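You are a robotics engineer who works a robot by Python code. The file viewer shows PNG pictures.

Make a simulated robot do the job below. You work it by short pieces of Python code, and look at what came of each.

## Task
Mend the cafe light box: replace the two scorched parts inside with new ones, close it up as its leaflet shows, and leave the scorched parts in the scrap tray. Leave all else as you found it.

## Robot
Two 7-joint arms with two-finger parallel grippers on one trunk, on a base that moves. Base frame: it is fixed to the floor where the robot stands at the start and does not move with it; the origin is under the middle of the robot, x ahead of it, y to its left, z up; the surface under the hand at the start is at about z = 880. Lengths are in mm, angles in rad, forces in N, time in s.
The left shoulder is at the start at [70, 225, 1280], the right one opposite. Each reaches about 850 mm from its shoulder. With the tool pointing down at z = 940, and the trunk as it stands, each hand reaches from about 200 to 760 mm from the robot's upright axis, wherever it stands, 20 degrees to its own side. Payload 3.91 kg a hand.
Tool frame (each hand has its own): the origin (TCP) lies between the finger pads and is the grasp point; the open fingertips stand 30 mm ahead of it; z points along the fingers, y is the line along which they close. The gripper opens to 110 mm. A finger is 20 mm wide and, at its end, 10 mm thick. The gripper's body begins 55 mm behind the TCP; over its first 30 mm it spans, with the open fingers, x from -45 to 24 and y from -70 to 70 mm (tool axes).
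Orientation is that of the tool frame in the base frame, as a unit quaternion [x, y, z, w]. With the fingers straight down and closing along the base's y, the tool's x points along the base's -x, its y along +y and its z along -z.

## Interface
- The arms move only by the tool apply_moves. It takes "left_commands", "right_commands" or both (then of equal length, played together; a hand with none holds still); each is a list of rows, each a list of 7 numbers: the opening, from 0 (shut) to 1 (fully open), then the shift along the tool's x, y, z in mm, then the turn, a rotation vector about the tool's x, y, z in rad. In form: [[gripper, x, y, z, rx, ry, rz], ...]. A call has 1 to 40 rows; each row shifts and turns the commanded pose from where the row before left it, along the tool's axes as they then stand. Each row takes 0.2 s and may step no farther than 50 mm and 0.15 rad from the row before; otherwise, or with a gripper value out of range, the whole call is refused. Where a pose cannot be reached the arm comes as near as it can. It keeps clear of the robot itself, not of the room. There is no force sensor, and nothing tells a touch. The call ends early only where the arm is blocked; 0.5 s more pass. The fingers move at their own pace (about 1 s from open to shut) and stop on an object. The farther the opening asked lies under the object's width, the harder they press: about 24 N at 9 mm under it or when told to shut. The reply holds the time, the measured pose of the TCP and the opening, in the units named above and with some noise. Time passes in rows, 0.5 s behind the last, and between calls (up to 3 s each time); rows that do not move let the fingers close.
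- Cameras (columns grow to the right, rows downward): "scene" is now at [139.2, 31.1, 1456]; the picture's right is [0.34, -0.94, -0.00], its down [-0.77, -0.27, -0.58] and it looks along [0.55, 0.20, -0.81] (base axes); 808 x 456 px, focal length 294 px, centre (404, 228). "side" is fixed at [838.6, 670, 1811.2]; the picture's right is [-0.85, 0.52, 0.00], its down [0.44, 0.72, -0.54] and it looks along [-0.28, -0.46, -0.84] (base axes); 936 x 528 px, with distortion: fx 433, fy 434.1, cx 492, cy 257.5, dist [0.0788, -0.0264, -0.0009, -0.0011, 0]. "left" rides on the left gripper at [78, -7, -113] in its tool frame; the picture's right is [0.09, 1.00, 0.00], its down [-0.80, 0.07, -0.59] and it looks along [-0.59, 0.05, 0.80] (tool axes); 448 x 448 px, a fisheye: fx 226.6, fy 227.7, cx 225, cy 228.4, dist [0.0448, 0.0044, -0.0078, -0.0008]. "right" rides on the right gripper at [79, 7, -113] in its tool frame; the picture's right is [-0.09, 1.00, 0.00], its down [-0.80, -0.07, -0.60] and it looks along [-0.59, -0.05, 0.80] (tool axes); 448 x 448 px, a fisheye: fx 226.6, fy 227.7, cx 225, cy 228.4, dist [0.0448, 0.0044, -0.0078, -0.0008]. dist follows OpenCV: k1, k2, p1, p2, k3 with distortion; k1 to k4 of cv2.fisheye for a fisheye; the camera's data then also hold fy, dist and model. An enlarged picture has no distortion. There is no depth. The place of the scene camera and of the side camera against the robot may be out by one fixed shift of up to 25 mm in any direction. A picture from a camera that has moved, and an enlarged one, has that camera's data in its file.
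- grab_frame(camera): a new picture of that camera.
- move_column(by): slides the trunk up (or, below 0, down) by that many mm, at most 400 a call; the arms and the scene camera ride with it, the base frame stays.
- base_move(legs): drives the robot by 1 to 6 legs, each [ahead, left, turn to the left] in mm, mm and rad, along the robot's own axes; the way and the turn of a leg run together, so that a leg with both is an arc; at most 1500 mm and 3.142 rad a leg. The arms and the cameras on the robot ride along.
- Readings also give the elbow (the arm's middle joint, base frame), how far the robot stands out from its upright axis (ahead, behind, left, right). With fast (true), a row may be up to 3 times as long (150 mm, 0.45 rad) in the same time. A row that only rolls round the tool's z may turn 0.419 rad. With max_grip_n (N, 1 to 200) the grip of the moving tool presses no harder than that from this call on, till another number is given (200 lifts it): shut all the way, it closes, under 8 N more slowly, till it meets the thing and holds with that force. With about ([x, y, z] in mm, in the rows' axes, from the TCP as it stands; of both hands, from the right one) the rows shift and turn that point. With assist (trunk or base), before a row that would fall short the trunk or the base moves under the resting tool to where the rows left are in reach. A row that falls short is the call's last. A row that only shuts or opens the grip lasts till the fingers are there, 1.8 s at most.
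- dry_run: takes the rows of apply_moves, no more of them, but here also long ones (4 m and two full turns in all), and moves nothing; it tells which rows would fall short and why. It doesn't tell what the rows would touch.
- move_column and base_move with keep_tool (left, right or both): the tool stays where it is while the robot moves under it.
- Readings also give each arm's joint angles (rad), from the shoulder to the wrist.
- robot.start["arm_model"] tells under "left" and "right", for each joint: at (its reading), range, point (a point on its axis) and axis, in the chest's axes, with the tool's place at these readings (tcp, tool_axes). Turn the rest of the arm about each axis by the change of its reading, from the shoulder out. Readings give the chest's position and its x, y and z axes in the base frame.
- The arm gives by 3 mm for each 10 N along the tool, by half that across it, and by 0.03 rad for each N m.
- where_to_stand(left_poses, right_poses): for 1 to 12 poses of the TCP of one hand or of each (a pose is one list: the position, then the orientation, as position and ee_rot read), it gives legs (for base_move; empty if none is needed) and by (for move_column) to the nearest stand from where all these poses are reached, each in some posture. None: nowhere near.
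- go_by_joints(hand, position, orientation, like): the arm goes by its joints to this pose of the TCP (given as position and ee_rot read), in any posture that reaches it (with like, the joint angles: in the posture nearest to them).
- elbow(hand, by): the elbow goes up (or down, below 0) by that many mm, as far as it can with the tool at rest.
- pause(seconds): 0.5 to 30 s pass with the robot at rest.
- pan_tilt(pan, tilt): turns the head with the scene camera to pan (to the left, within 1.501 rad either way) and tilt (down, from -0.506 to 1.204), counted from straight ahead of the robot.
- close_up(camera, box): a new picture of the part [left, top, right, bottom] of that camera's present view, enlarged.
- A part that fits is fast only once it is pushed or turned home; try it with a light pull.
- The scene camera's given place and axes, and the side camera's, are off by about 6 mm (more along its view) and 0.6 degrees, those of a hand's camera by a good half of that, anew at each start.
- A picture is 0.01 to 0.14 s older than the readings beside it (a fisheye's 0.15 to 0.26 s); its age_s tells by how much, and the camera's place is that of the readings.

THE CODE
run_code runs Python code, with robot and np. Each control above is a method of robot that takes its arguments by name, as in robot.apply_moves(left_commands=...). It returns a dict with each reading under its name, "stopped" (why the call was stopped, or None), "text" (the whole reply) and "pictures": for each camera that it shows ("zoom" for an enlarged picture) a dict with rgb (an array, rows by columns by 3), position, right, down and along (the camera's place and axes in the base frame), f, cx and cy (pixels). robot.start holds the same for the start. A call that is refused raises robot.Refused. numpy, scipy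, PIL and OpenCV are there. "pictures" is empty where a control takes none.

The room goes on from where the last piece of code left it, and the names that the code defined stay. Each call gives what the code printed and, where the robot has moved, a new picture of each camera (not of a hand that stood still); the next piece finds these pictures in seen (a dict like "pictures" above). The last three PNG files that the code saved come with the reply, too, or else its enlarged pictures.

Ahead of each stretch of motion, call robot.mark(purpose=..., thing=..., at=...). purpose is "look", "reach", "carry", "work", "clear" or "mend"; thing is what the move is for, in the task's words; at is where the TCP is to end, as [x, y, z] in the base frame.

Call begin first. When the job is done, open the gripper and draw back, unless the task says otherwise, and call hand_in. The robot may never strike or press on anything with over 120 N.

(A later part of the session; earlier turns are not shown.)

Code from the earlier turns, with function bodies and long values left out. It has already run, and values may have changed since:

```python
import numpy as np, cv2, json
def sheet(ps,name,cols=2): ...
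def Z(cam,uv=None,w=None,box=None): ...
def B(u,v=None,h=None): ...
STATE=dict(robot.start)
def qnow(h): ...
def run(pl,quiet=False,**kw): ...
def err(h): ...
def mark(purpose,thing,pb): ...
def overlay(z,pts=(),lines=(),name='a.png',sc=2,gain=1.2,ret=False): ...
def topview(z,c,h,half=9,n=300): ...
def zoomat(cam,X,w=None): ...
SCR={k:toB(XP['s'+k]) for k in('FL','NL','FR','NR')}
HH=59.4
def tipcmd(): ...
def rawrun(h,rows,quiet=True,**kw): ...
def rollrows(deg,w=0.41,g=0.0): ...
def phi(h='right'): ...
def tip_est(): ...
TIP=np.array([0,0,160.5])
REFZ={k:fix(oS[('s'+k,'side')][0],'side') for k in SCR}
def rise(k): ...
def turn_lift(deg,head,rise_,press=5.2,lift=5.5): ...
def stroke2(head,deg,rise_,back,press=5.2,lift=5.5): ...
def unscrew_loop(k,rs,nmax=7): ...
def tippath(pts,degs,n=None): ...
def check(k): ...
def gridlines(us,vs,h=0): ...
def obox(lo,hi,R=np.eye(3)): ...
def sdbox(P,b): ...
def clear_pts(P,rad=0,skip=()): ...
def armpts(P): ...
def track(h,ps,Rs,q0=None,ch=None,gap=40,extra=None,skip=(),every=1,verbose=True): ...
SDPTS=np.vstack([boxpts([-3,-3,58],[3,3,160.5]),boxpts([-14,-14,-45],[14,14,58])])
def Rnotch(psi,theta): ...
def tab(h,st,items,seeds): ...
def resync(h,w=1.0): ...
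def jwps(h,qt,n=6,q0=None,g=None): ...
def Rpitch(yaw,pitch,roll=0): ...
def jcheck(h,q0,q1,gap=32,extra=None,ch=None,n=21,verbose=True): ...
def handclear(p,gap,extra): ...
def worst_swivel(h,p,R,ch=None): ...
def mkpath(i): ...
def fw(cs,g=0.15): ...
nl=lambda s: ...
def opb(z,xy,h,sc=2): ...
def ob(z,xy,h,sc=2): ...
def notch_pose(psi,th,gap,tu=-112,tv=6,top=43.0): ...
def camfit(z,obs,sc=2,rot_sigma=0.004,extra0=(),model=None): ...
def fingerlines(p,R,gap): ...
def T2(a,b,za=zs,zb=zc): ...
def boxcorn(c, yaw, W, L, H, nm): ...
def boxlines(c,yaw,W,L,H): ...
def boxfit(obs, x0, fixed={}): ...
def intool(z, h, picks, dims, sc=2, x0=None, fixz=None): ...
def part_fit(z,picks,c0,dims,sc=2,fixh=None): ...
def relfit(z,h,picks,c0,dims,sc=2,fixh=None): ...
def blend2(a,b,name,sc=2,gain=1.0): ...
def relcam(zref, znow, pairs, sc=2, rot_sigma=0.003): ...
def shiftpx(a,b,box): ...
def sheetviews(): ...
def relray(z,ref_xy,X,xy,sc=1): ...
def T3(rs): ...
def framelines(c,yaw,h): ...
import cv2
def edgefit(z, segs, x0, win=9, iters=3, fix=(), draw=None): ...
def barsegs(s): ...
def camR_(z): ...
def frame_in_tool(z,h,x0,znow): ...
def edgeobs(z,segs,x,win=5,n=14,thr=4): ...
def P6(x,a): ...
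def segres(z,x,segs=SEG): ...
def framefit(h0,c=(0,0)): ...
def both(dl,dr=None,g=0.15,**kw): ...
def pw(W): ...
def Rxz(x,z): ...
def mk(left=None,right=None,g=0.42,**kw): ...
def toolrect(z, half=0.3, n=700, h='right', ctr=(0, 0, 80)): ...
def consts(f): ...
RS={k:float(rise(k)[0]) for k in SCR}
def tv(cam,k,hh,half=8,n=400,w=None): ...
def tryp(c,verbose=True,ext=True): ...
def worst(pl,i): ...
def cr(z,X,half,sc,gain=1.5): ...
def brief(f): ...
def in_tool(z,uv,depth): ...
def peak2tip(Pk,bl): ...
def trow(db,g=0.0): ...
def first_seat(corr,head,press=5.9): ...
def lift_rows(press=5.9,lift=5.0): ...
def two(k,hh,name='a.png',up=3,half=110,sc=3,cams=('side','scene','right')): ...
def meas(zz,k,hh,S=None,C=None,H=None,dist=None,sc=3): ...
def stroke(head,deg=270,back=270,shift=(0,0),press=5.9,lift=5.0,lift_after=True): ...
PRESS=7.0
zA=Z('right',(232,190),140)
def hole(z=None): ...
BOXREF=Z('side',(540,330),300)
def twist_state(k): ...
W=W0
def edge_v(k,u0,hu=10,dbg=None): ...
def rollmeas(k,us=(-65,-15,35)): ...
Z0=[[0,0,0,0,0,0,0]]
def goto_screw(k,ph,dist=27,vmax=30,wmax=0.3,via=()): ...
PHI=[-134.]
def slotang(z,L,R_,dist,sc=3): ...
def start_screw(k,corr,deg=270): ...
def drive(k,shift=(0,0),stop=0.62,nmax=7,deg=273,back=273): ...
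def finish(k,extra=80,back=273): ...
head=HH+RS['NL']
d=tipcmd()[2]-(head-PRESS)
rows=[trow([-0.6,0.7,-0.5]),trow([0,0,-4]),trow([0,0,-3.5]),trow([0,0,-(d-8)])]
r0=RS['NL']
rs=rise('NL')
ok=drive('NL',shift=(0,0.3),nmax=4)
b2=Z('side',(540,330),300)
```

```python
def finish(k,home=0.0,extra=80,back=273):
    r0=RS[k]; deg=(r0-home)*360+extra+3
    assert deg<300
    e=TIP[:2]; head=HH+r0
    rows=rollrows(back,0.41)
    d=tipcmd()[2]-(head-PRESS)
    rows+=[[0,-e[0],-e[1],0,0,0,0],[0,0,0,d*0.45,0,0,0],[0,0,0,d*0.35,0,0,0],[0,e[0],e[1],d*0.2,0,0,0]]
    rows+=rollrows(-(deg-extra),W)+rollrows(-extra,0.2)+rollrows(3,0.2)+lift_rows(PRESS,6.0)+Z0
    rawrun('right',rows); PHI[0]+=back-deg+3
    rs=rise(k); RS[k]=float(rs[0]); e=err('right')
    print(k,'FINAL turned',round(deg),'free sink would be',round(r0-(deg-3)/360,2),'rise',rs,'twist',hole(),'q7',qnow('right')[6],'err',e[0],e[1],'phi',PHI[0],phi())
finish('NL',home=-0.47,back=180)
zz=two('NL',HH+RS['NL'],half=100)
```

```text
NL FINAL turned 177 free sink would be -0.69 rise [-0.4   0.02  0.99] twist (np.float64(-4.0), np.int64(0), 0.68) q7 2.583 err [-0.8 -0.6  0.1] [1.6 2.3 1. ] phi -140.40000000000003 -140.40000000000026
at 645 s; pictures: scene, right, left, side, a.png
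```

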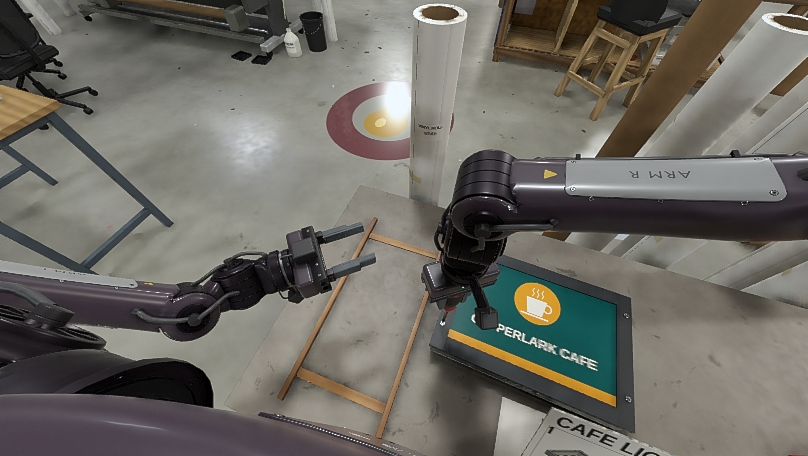

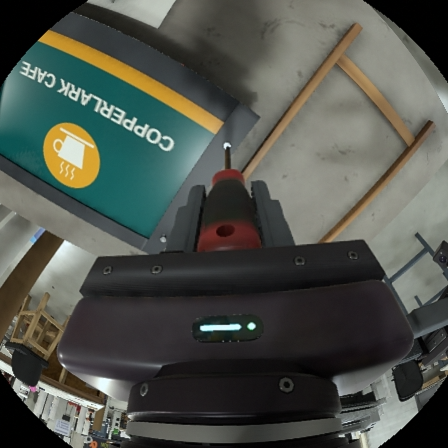

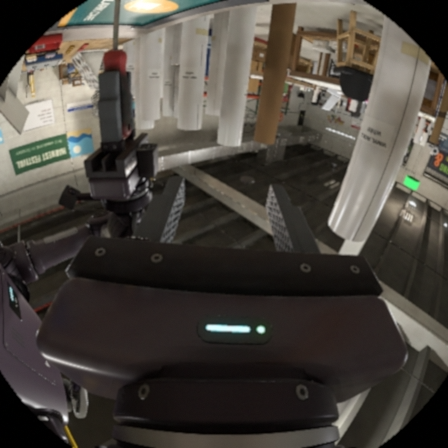

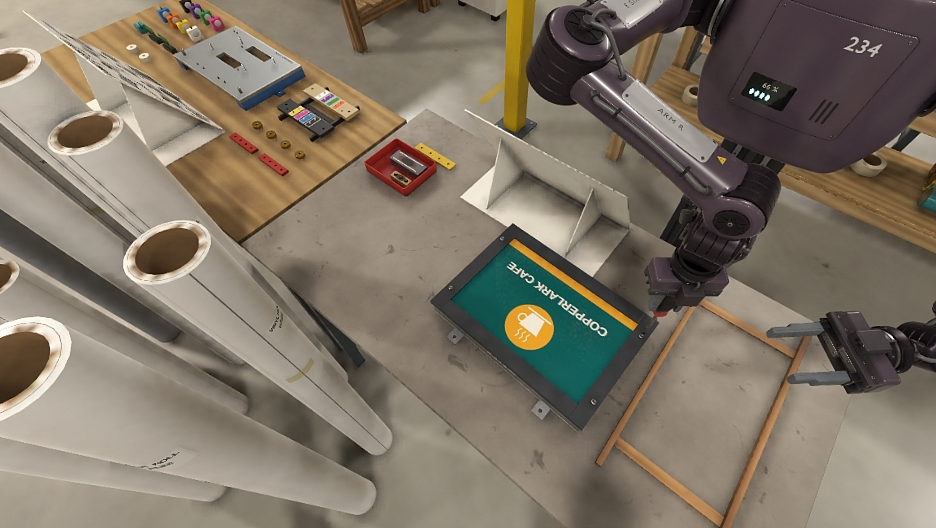

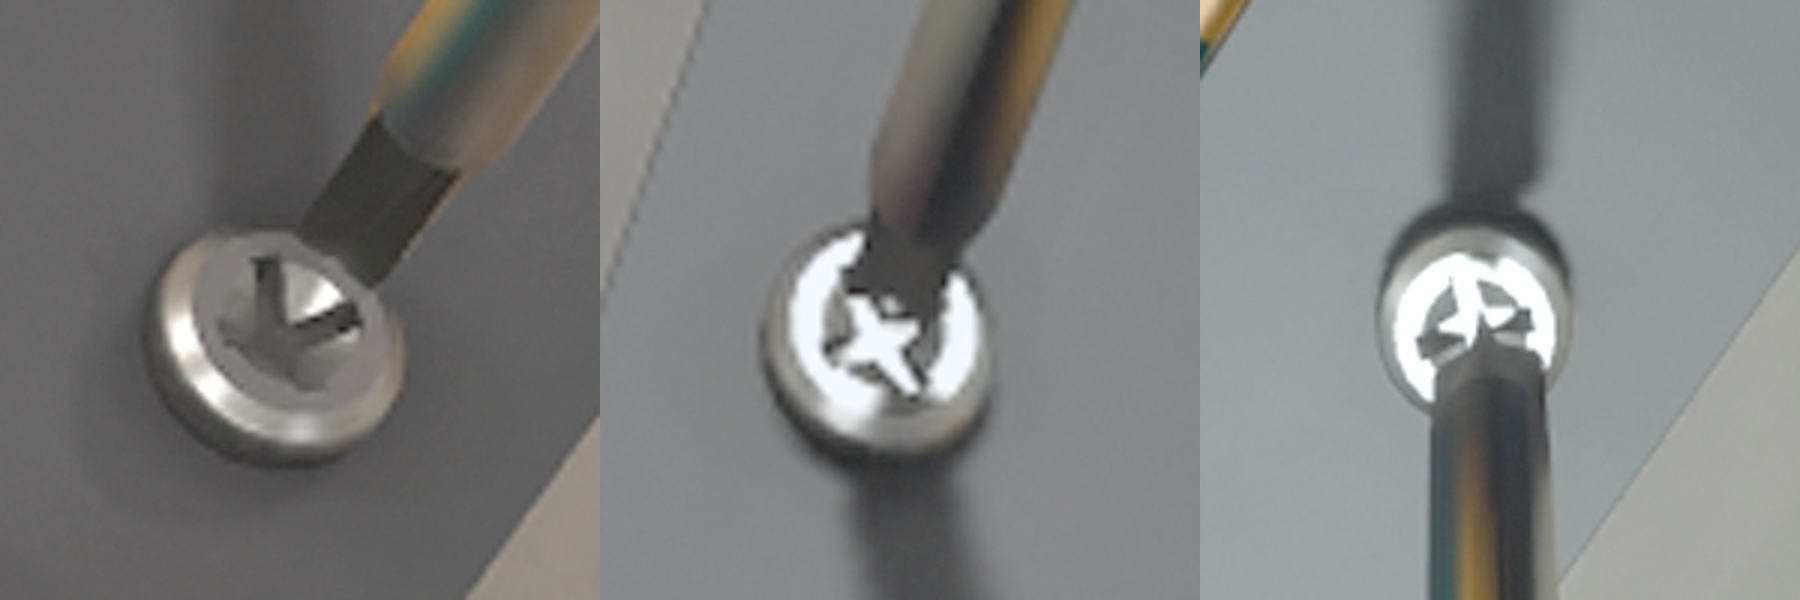

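```python
BL=4.7
pl=goto_screw('FL',106,vmax=30,wmax=0.36)
print(len(pl['right']['rows']))
q=track('right',pl['right']['ps'],pl['right']['Rs'],gap=33,extra=SDPTS,every=3)
t=robot.dry_run(right_commands=[list(map(float,r)) for r in pl['right']['rows']])['text']; print(t[:200])
if 'every row is in reach' in t and abs(q[6])<2.85:
    mark('carry','screwdriver',(SCR['FL'][0],SCR['FL'][1],HH+RS['FL']+27+160))
    run(pl,fast=True); PHI[0]=106
    resync('right',0.0)
    zz=two('FL',HH+RS['FL']+0.55,up=12,half=110,sc=3,cams=('side','scene','right'))
```

```text
16
0 0.0 0.34 [ 1.83  0.13 -2.    1.86 -1.12  0.13  2.57] [-84. -70. 631.] arm (211, 'board') hand (125, 'board') load (31, 'box')
3 0.0 0.44 [ 1.92  0.08 -2.12  1.74 -1.    0.26  1.44] [-91. -56. 655.] arm (235, 'board') hand (163, 'box') load (33, 'box')
6 0.0 0.42 [ 1.9   0.06 -2.14  1.57 -1.02  0.32  0.25] [-89. -50. 649.] arm (263, 'board') hand (165, 'box') load (35, 'box')
9 0.0 0.4 [ 1.86  0.02 -2.16  1.38 -1.04  0.39 -0.94] [-87. -38. 638.] arm (263, 'roll') hand (167, 'box') load (37, 'box')
12 0.0 0.36 [ 1.82 -0.04 -2.18  1.18 -1.08  0.45 -2.  ] [-86. -21. 625.] arm (230, 'roll') hand (169, 'box') load (38, 'box')
15 0.0 0.36 [ 1.79 -0.04 -2.16  1.14 -1.1   0.44 -2.15] [-84. -20. 617.] arm (227, 'roll') hand (165, 'box') load (35, 'box')
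every row is in reach
right err (array([-1.1,  0.8, -0.8]), array([-4.2,  1.5,  2.9]))
right tcp [ 89.244 193.233 250.317] z [-0.001 -0.004 -1.   ] x [-0.278  0.96  -0.004] gap 31.9 q [ 1.854 -0.08  -2.271  1.183 -0.979  0.52  -2.049] elbow [-92. -17. 637.]
base [-462.175  151.696] 0.054 chest [48.8, 383.9, 1442.6] t 648.7
right resync [-0.5  0.9 -0.2] [-3.   1.9  3.8]
at 649 s; pictures: scene, right, left, side, a.png
```

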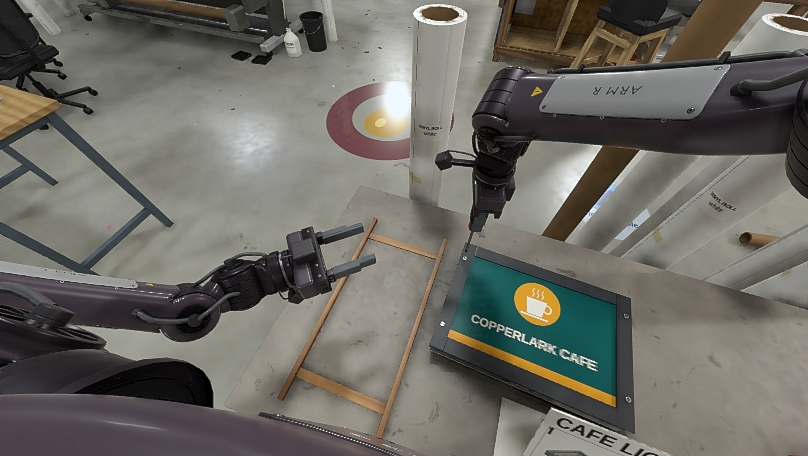

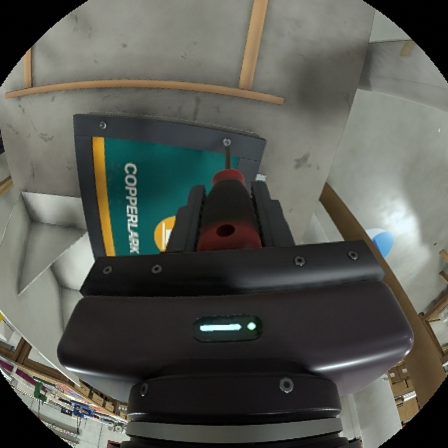

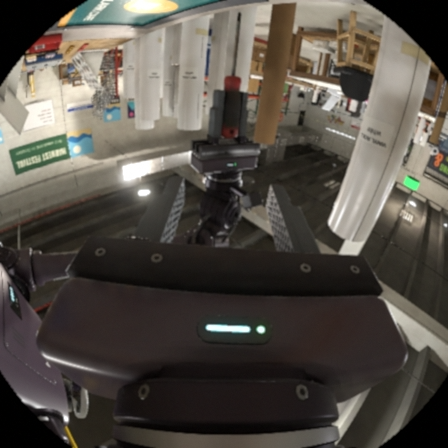

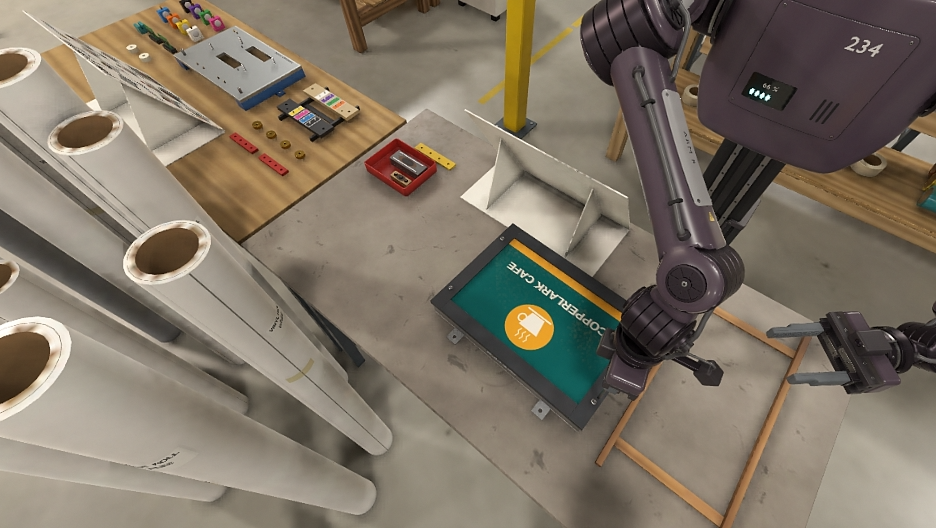

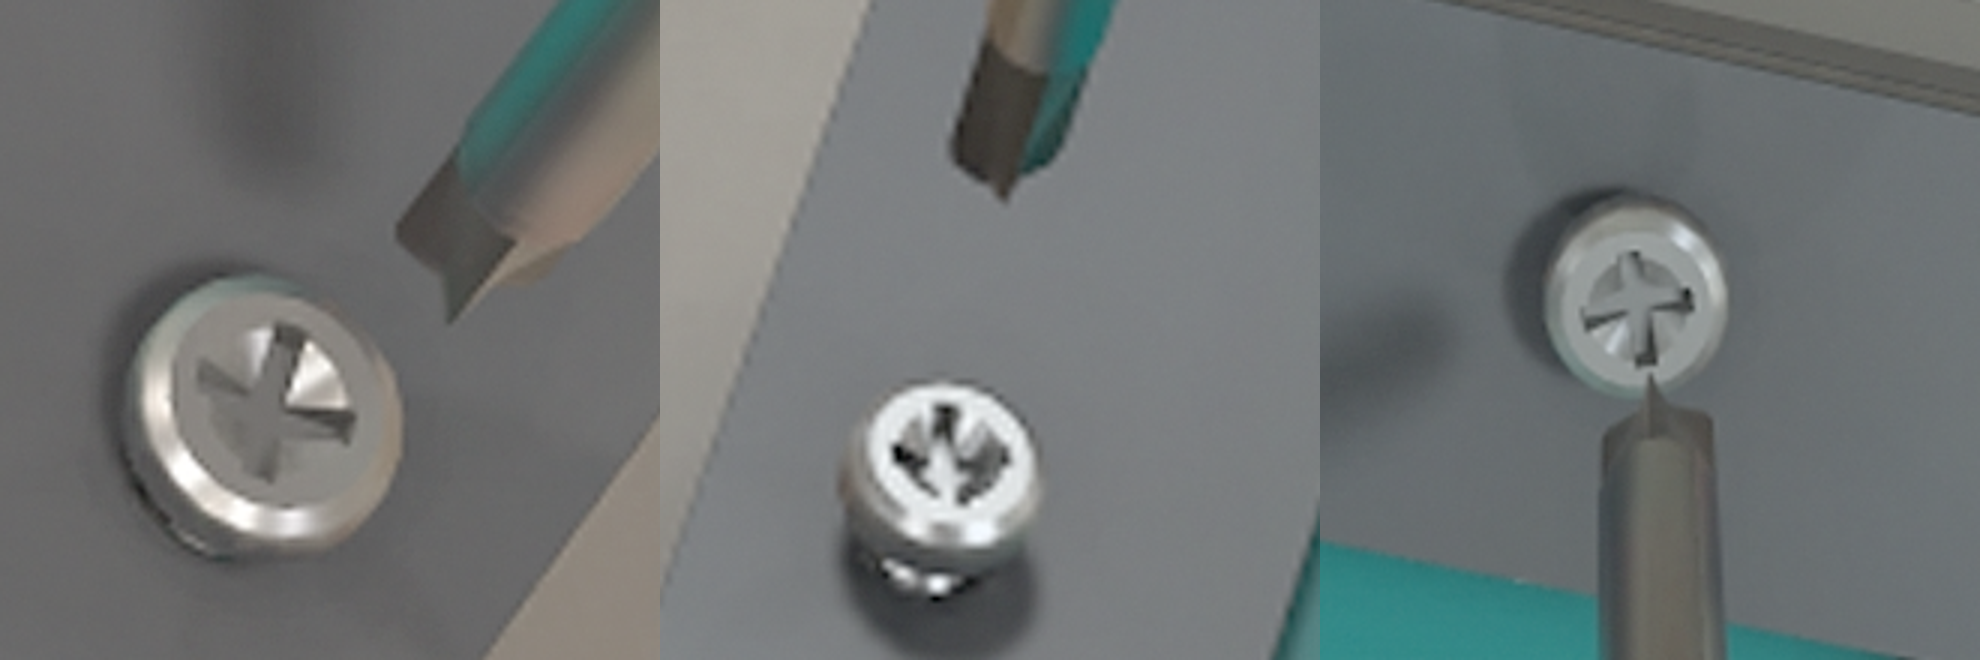

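```python
k='FL'; hh=HH+RS[k]+0.55
rel=meas(zz,k,hh,S=((276,401.5),(458,260)),C=((290.5,455),(343,178)),H=((318.5,309),(331,372),(285,432),(391,413)))
print('slot in tool',slotang(zz[2],(265,320),(372,298),27),'cmd height',tipcmd()[2]-hh)
meas(zz,k,hh,H=((318.5,309),(331,372),(285,432),(391,413)),dist=27.0)
```

```text
side/scene: tip-screw [ 0.32  2.27 27.55] [0.14 0.14]
blade 5.0 wing mid [-0.3   0.33]
hand: tip in tool [-0.66  0.43] screw in tool [-3.27 -0.76] tip-screw (box) [0.42 2.84] axis-screw [-0.18  3.35]
slot in tool 6.2 cmd height 26.44999999999989
blade 5.0 wing mid [-0.3   0.33]
hand: tip in tool [-0.66  0.43] screw in tool [-3.12 -0.75] tip-screw (box) [0.46 2.69] axis-screw [-0.14  3.21]
at 649 s; pictures: none, as the robot has not moved
```

```python
PRESS=6.6; TIP[:2]=[-0.35,0.15]
c=SCR['FL']; head=HH+RS['FL']
mark('work','screw',(c[0],c[1],head-PRESS+TIP[2]))
rawrun('right',first_seat((-0.2,-1.5),head,press=PRESS))
print(err('right'),tip_est()[0])
zz=two('FL',head+0.55,half=100)
```

```text
(array([-0.5,  1.1,  3. ]), array([-2.8,  2.9, -1.6])) [1.298 0.414]
at 650 s; pictures: scene, right, left, side, a.png
```

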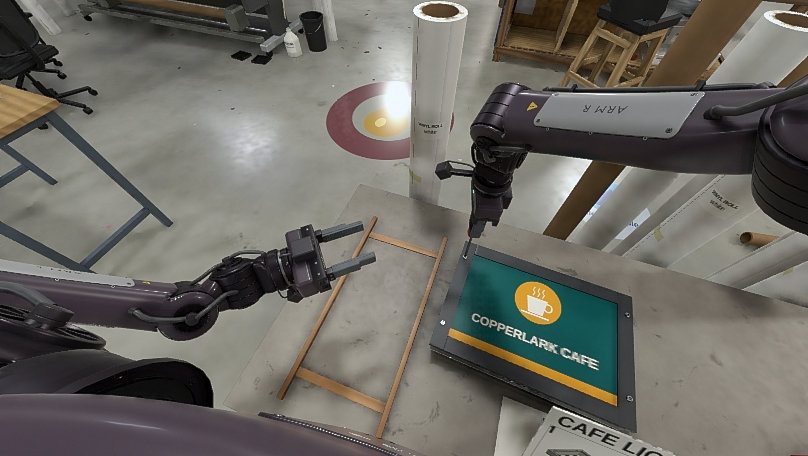

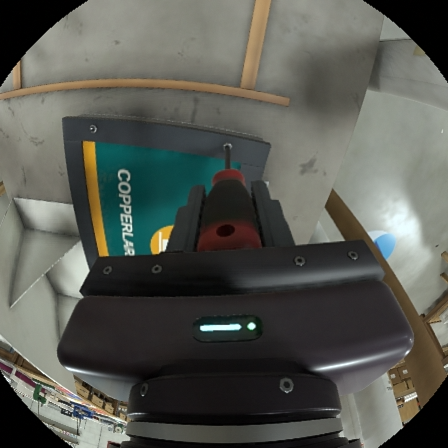

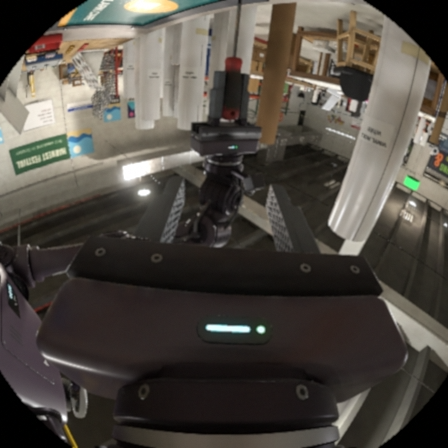

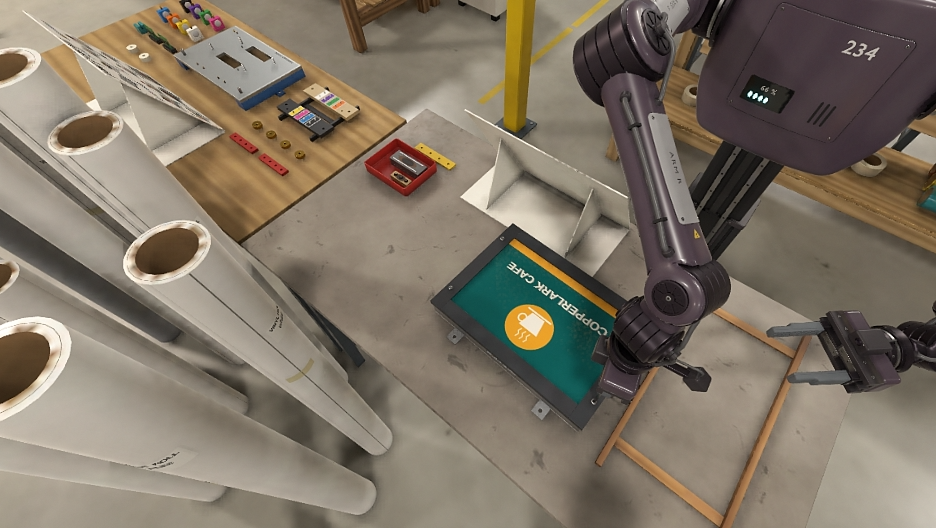

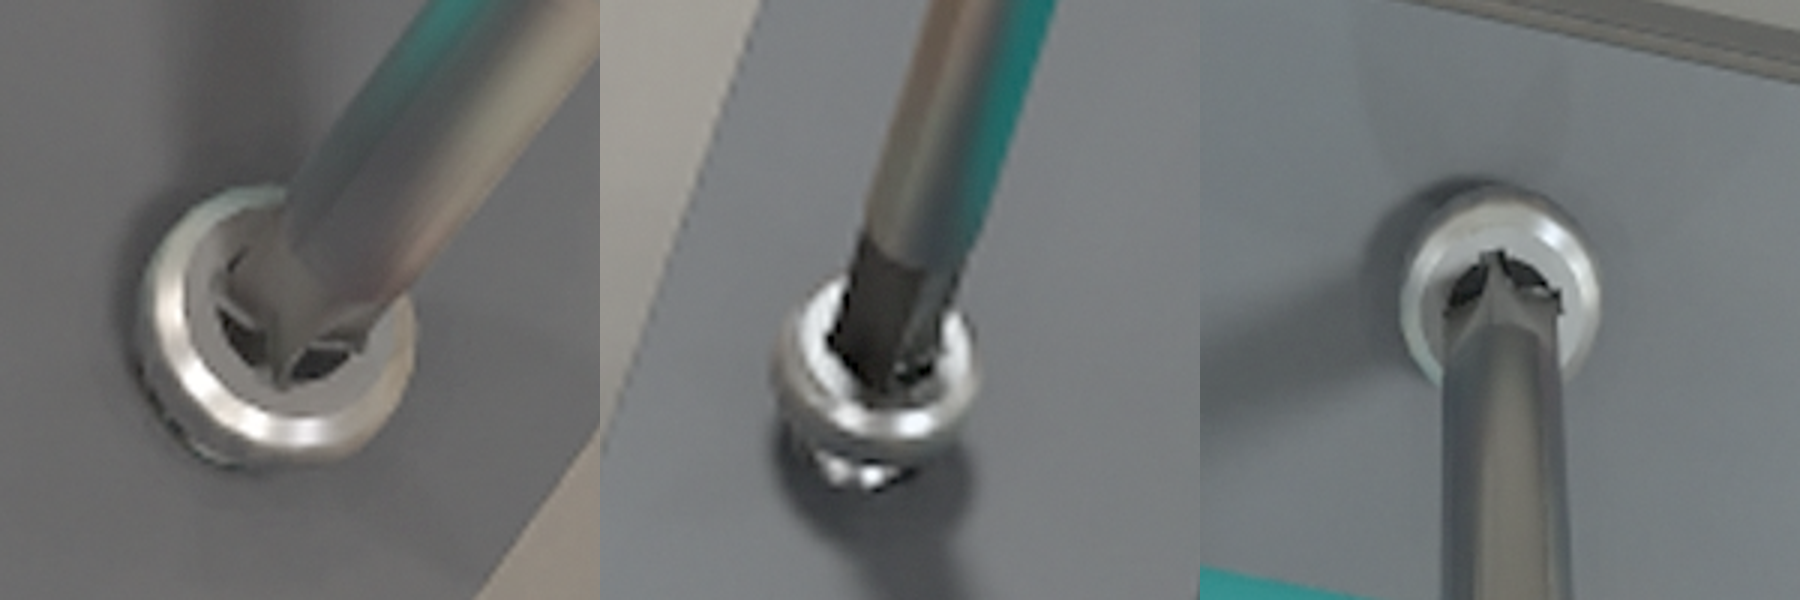

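```python
rawrun('right',[trow([0,-0.5,0])]+rollrows(-270,W)+lift_rows(PRESS,5.0)); PHI[0]-=270
r0=RS['FL']; rs=rise('FL'); RS['FL']=float(rs[0]); print(rs,r0-RS['FL'],err('right'),hole(),qnow('right'))
zz=two('FL',HH+RS['FL']+0.55,half=100)
```

```text
[ 3.65 -0.06  0.99] 0.8300000000000005 (array([-1.2,  0.3, -1. ]), array([0.1, 4. , 2.3])) (np.float64(-4.6), np.int64(3), 0.71) [ 1.653  0.003 -1.951  1.068 -1.272  0.251  2.431]
at 655 s; pictures: scene, right, left, side, a.png
```

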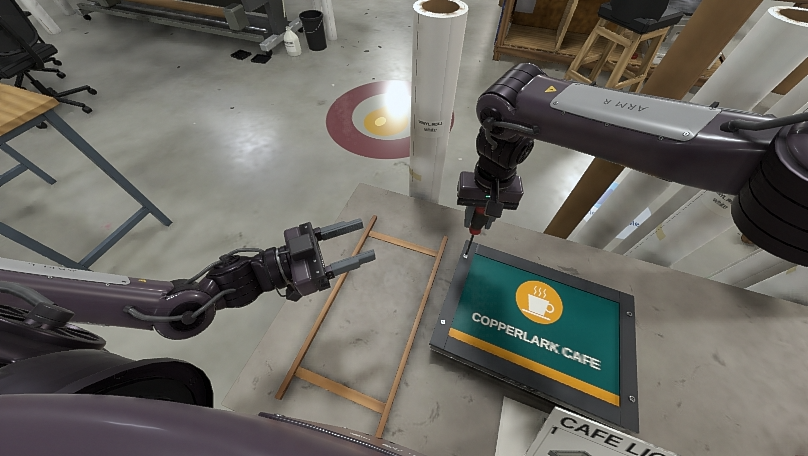

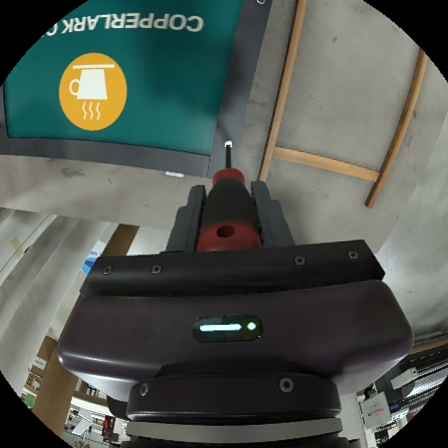

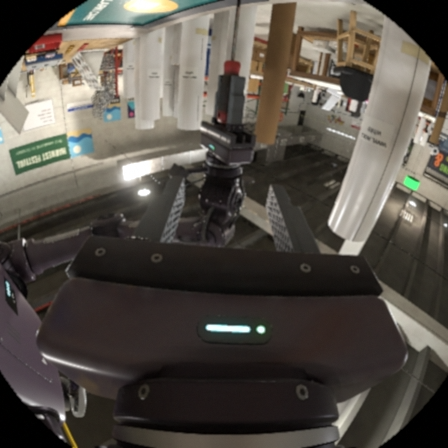

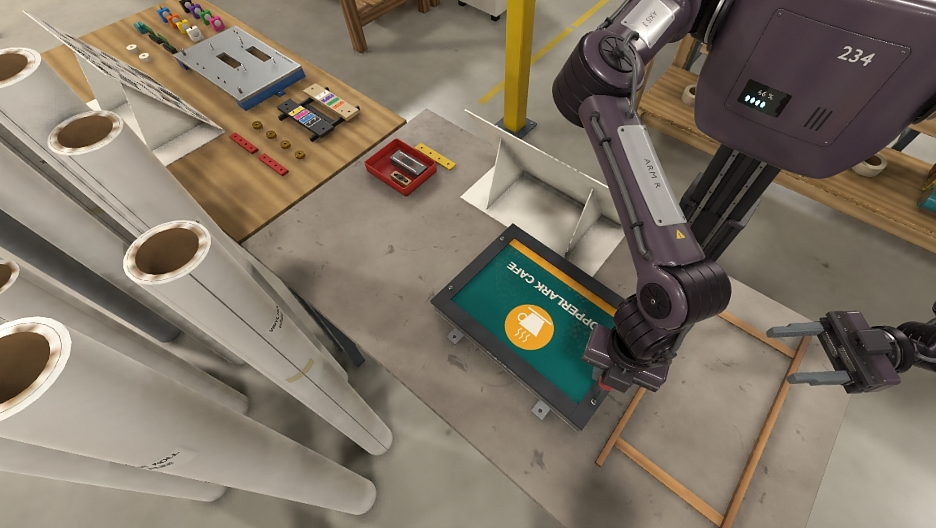

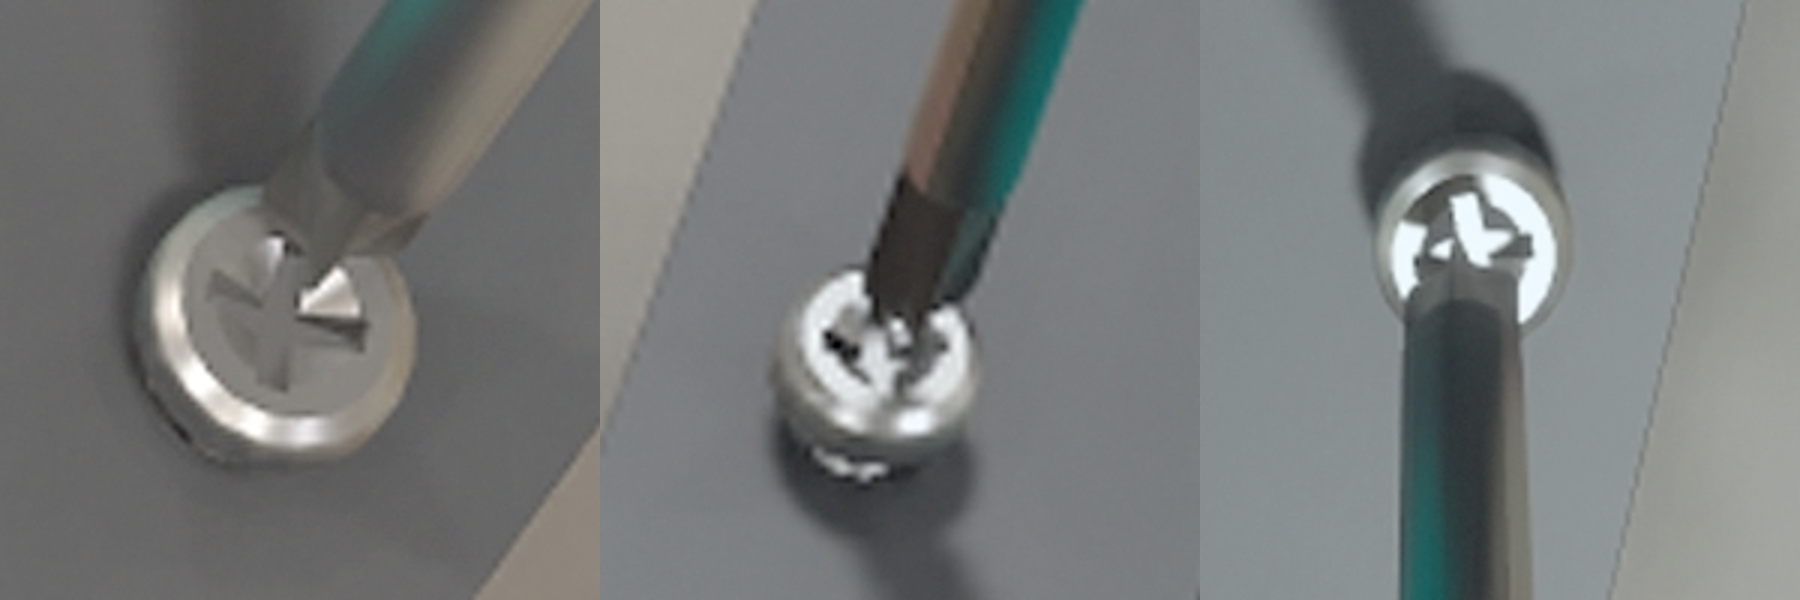

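```python
meas(zz,'FL',HH+RS['FL']+0.55,S=((288,309),(342,228)),C=((287,345),(322,305)),H=((273,250),(253,243),(207,287),(317,270)))
print(tip_est()[0], tipcmd()[2]-(HH+RS['FL']+0.55))
zB_=Z('right',(232,190),140)
sheet([overlay(zA,sc=2,ret=True),overlay(zB_,sc=2,ret=True)],'b.png',2)
```

```text
side/scene: tip-screw [-1.57 -0.58  7.35] [0.43 0.43]
blade 3.6 wing mid [1.73 1.19]
hand: tip in tool [0.59 1.05] screw in tool [-0.34  1.77] tip-screw (box) [-0.69 -0.95] axis-screw [ 0.16 -1.8 ]
[3.328 0.813] 5.2799999999998875
at 655 s; pictures: b.png
```

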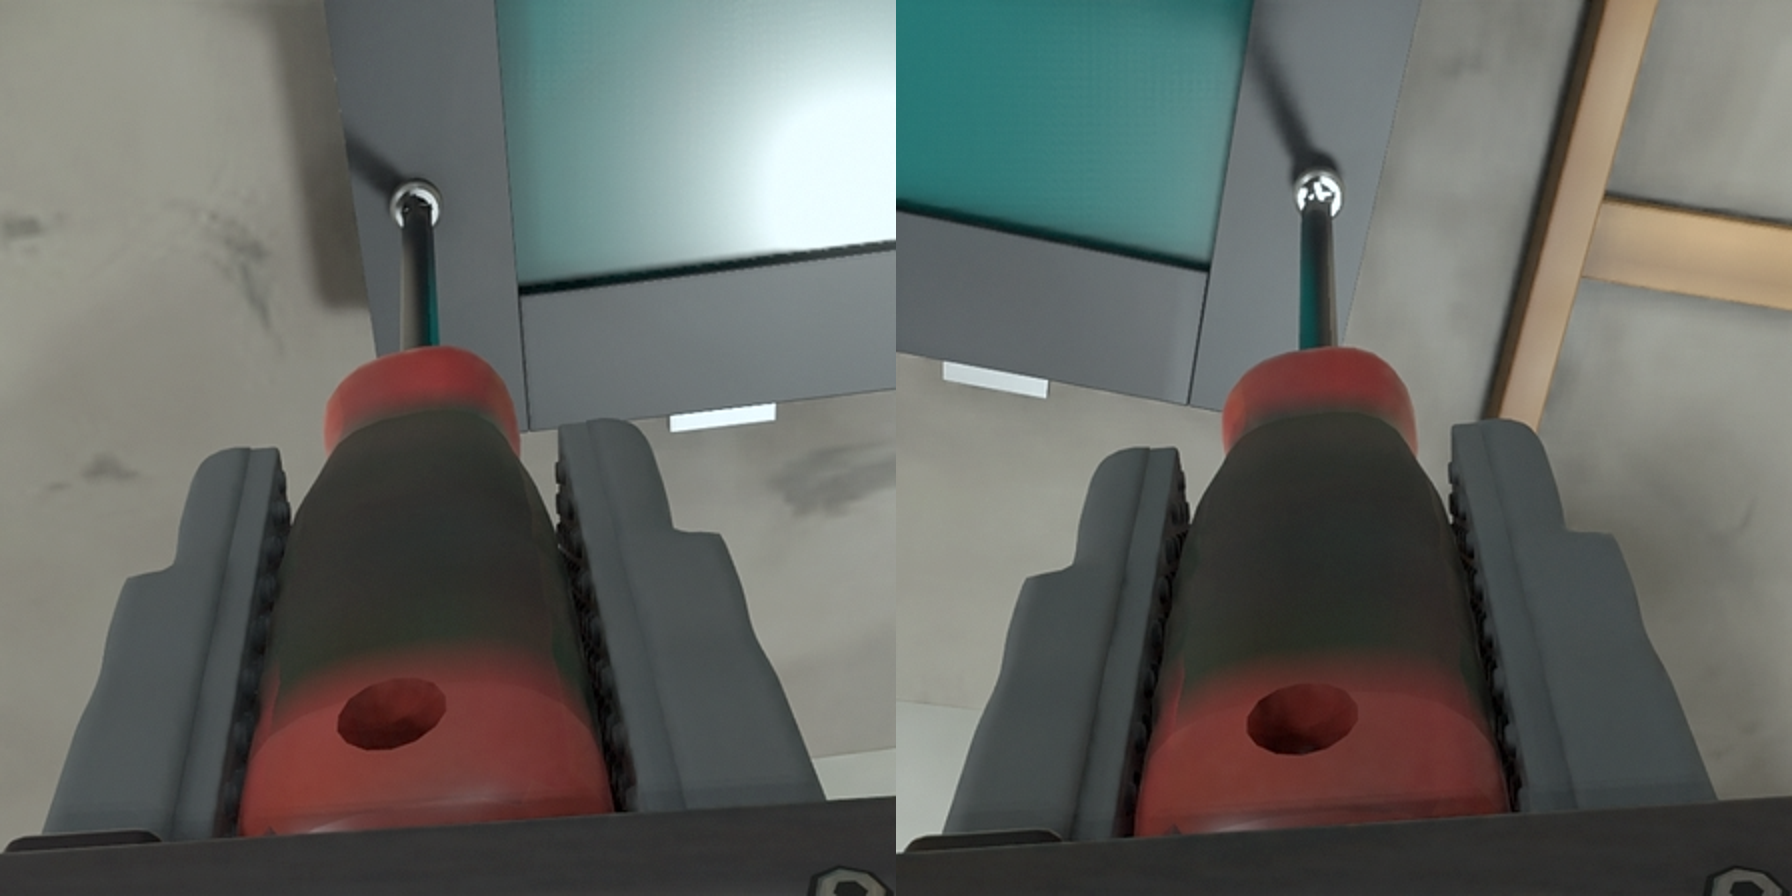

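```python
TIP[:2]=[0.6,0.4]; PRESS=6.9
ok=drive('FL',shift=(0.3,0.7),nmax=2,stop=0.0)
zz=two('FL',HH+RS['FL']+0.55,half=100)
```

```text
FL rise [ 2.96 -0.09  0.99] d 0.69 twist (np.float64(-6.8), np.int64(3), 0.59) tip [2.6 0.5] q7 2.419 elbow [-80. -35. 571.] err [ 0.2 -0.5 -0.3] [0.  0.  2.3]
FL rise [ 2.2  -0.09  0.99] d 0.76 twist (np.float64(-7.6), np.int64(3), 0.58) tip [ 1.9 -0. ] q7 2.442 elbow [-81. -35. 568.] err [ 0.5 -0.   0.2] [-2.   2.  -2.1]
at 670 s; pictures: scene, side, a.png
```

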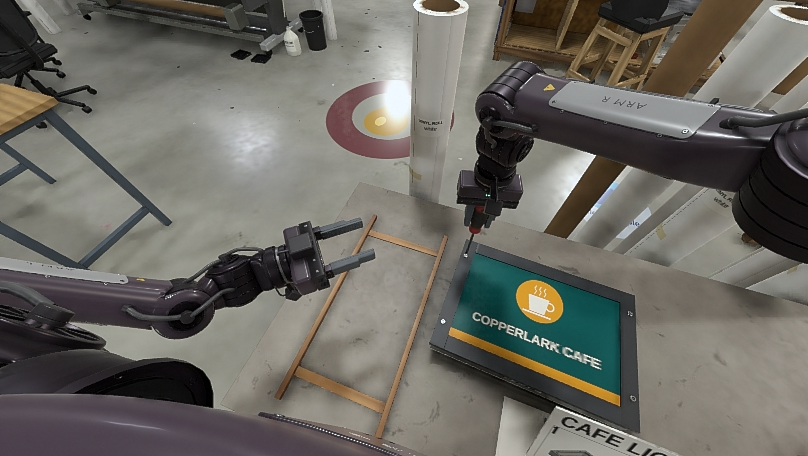

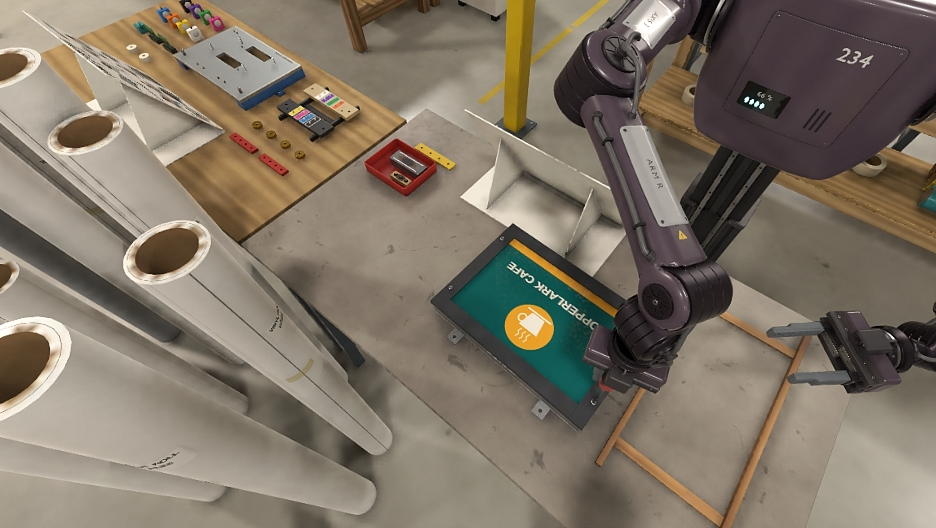

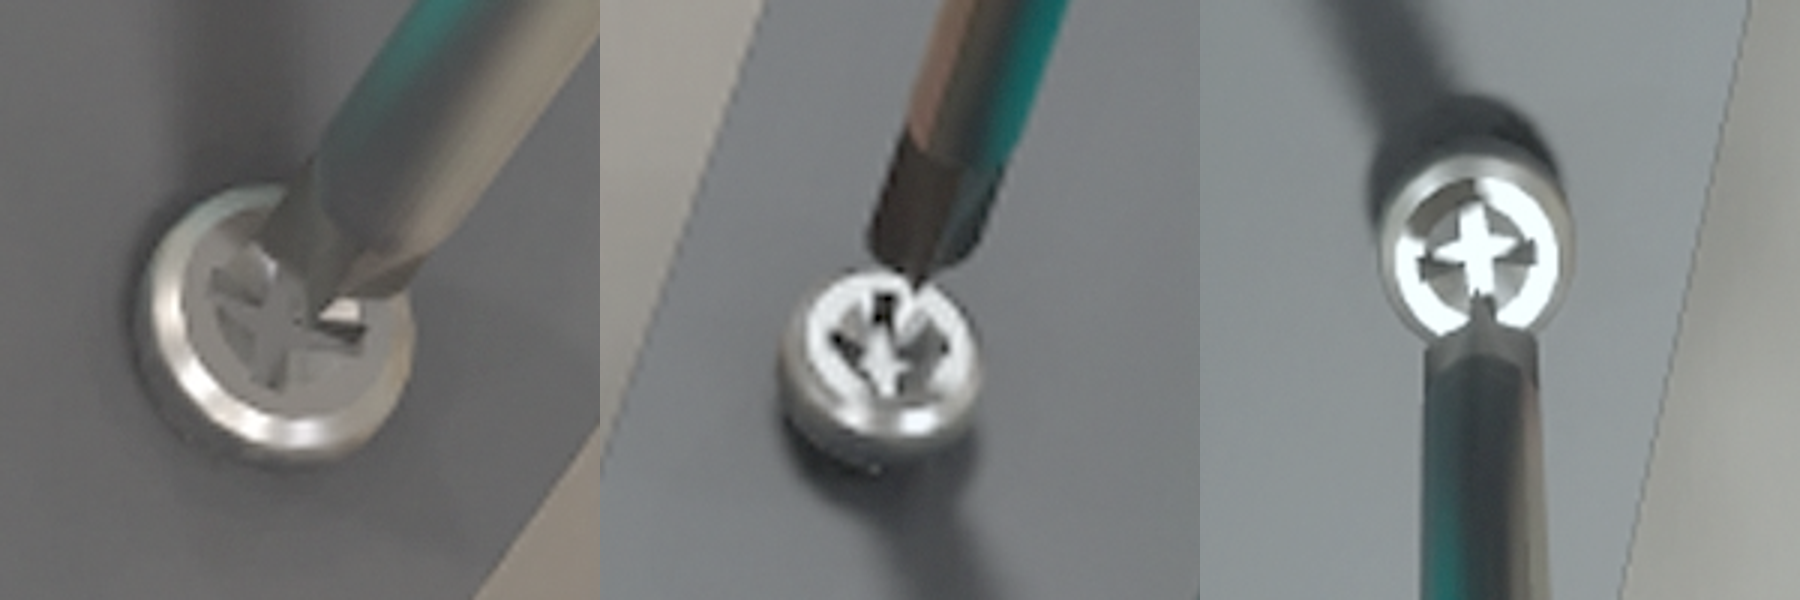

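```python
BL=1.
meas(zz,'FL',HH+RS['FL']+0.55,S=((288,309),(335,262)),C=((287,345),(326,262)),H=((277,259),(281,294),(224,347),(337,336)))
print(tip_est()[0], tipcmd()[2]-(HH+RS['FL']+0.55), STATE['right_finger_gap'])
```

```text
side/scene: tip-screw [ 0.24 -0.05  8.73] [0.46 0.46]
blade 0.4 wing mid [0.32 0.56]
hand: tip in tool [-0.24  0.81] screw in tool [0.76 0.54] tip-screw (box) [0.9  0.54] axis-screw [ 0.88 -0.31]
[ 1.885 -0.024] 4.710000000000129 31.2
at 670 s; pictures: 1736_zoom.png
```

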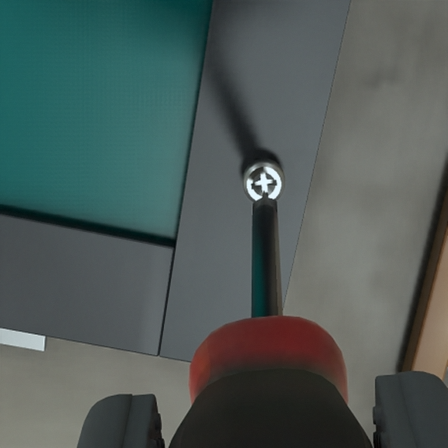

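```python
TIP[:2]=[0.0,0.3]; PRESS=7.0
ok=drive('FL',shift=(-0.4,0.0),nmax=3,stop=0.0)
if ok and RS['FL']<0.05: finish('FL',home=-0.58,extra=85 if RS['FL']<0.0 else 70)
zz=two('FL',HH+RS['FL']+0.55,half=100)
b2=Z('side',(540,330),300); print('box shift px',shiftpx(BOXREF,b2,(400,250,560,420)), [rise(k) for k in SCR])
```

```text
FL rise [ 1.39 -0.08  0.99] d 0.81 twist (np.float64(-8.0), np.int64(2), 0.59) tip [ 1.  -0.1] q7 2.438 elbow [-78. -35. 563.] err [ 0.3 -0.4 -0.5] [-2.1 -4.   4.2]
FL rise [ 0.68 -0.1   0.99] d 0.71 twist (np.float64(-7.9), np.int64(2), 0.63) tip [ 1.  -0.1] q7 2.4 elbow [-81. -35. 565.] err [-0.8  0.8  0.4] [-2.   0.   2.3]
FL rise [-0.11 -0.07  0.99] d 0.79 twist (np.float64(-7.9), np.int64(2), 0.62) tip [ 1.3 -0.1] q7 2.41 elbow [-82. -32. 570.] err [-0.8  0.7  0.9] [-0.  -2.   2.3]
FL FINAL turned 257 free sink would be -0.82 rise [-0.57 -0.09  0.99] twist (np.float64(-8.4), np.int64(2), 0.52) q7 2.066 err [0.5 0.6 0.5] [-1.7 -2.3  5.1] phi -145.2 -145.20000000000027
box shift px (array([-0.  ,  0.02]), 1.0) [array([-0.57, -0.09,  0.99]), array([12.68, -3.6 ,  0.34]), array([ 0.04, -0.03,  1.  ]), array([-0.03,  0.01,  1.  ])]
at 701 s; pictures: scene, right, left, side, a.png
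```

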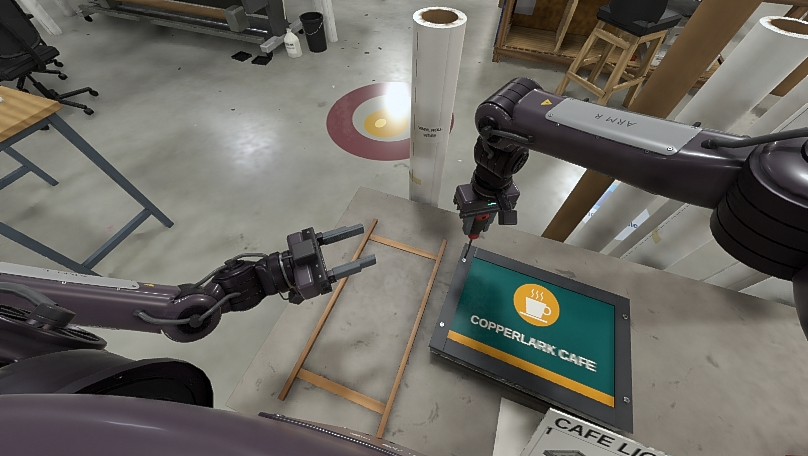

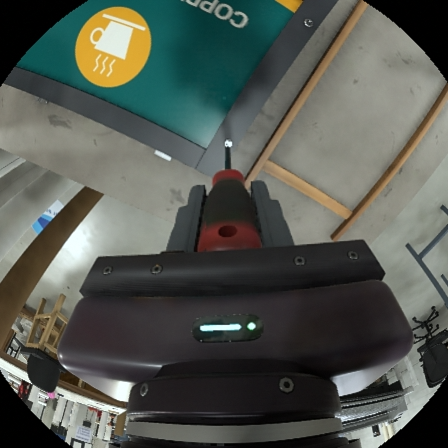

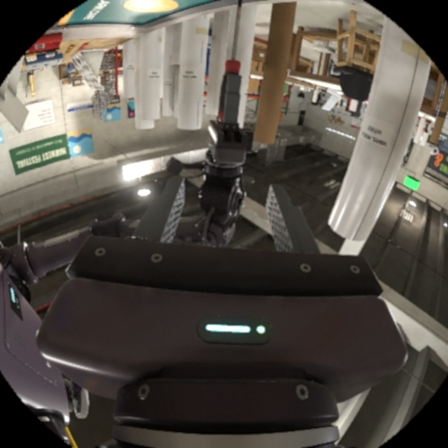

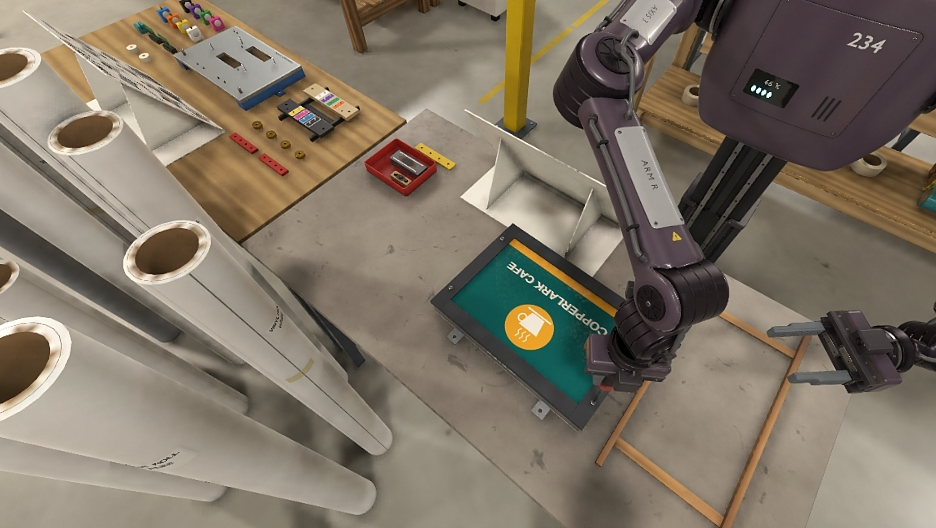

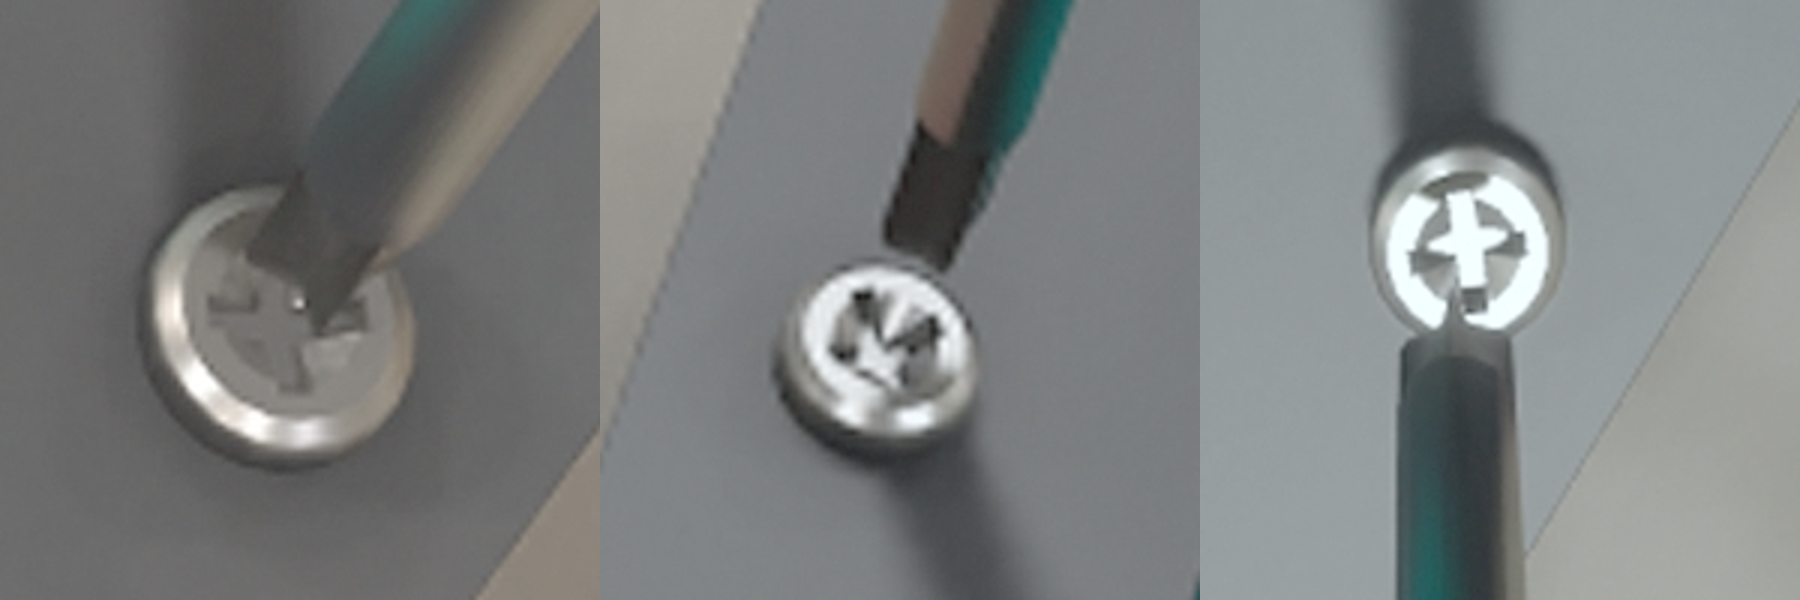

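```python
zr=REFZ['FL']; zn=zoomat('side',B(SCR['FL'][0],SCR['FL'][1],HH))
print(zr['f'],zn['f'],zr['cx'],zn['cx'],zr['cy'],zn['cy'])
sheet([overlay(zr,sc=1,ret=True,gain=1.5),overlay(zn,sc=1,ret=True,gain=1.5)],'a.png',2)
def relshift(zr,zn,c,h,half=10,n=200):
    a=topview(zr,np.array(c),h,half=half,n=n).astype(np.float32).mean(2); b=topview(zn,np.array(c),h,half=half,n=n).astype(np.float32).mean(2)
    M=np.eye(2,3,dtype=np.float32)
    cc,M=cv2.findTransformECC(a,b,M,cv2.MOTION_TRANSLATION,(3,200,1e-6),None,5)
    k=2*half/(n-1); return np.round([-M[1,2]*k,-M[0,2]*k,cc],3)
for nm,c_,h_ in (('frame outer corner',(144,204),55.7),('frame inner corner',(112,172),55.7),('lug',(157,115),2)):
    try: print(nm,'du,dv,cc',relshift(zr,zn,c_,h_))
    except Exception as e: print(nm,str(e)[:80])
```

```text
2621.7 2621.7 -141.2 -141.2 -599.0 -599.0
frame outer corner du,dv,cc [ 0.381 -0.448  0.975]
frame inner corner du,dv,cc [ 0.433 -0.399  0.951]
lug du,dv,cc [ 0.153 -0.108  0.995]
at 701 s; pictures: a.png
```

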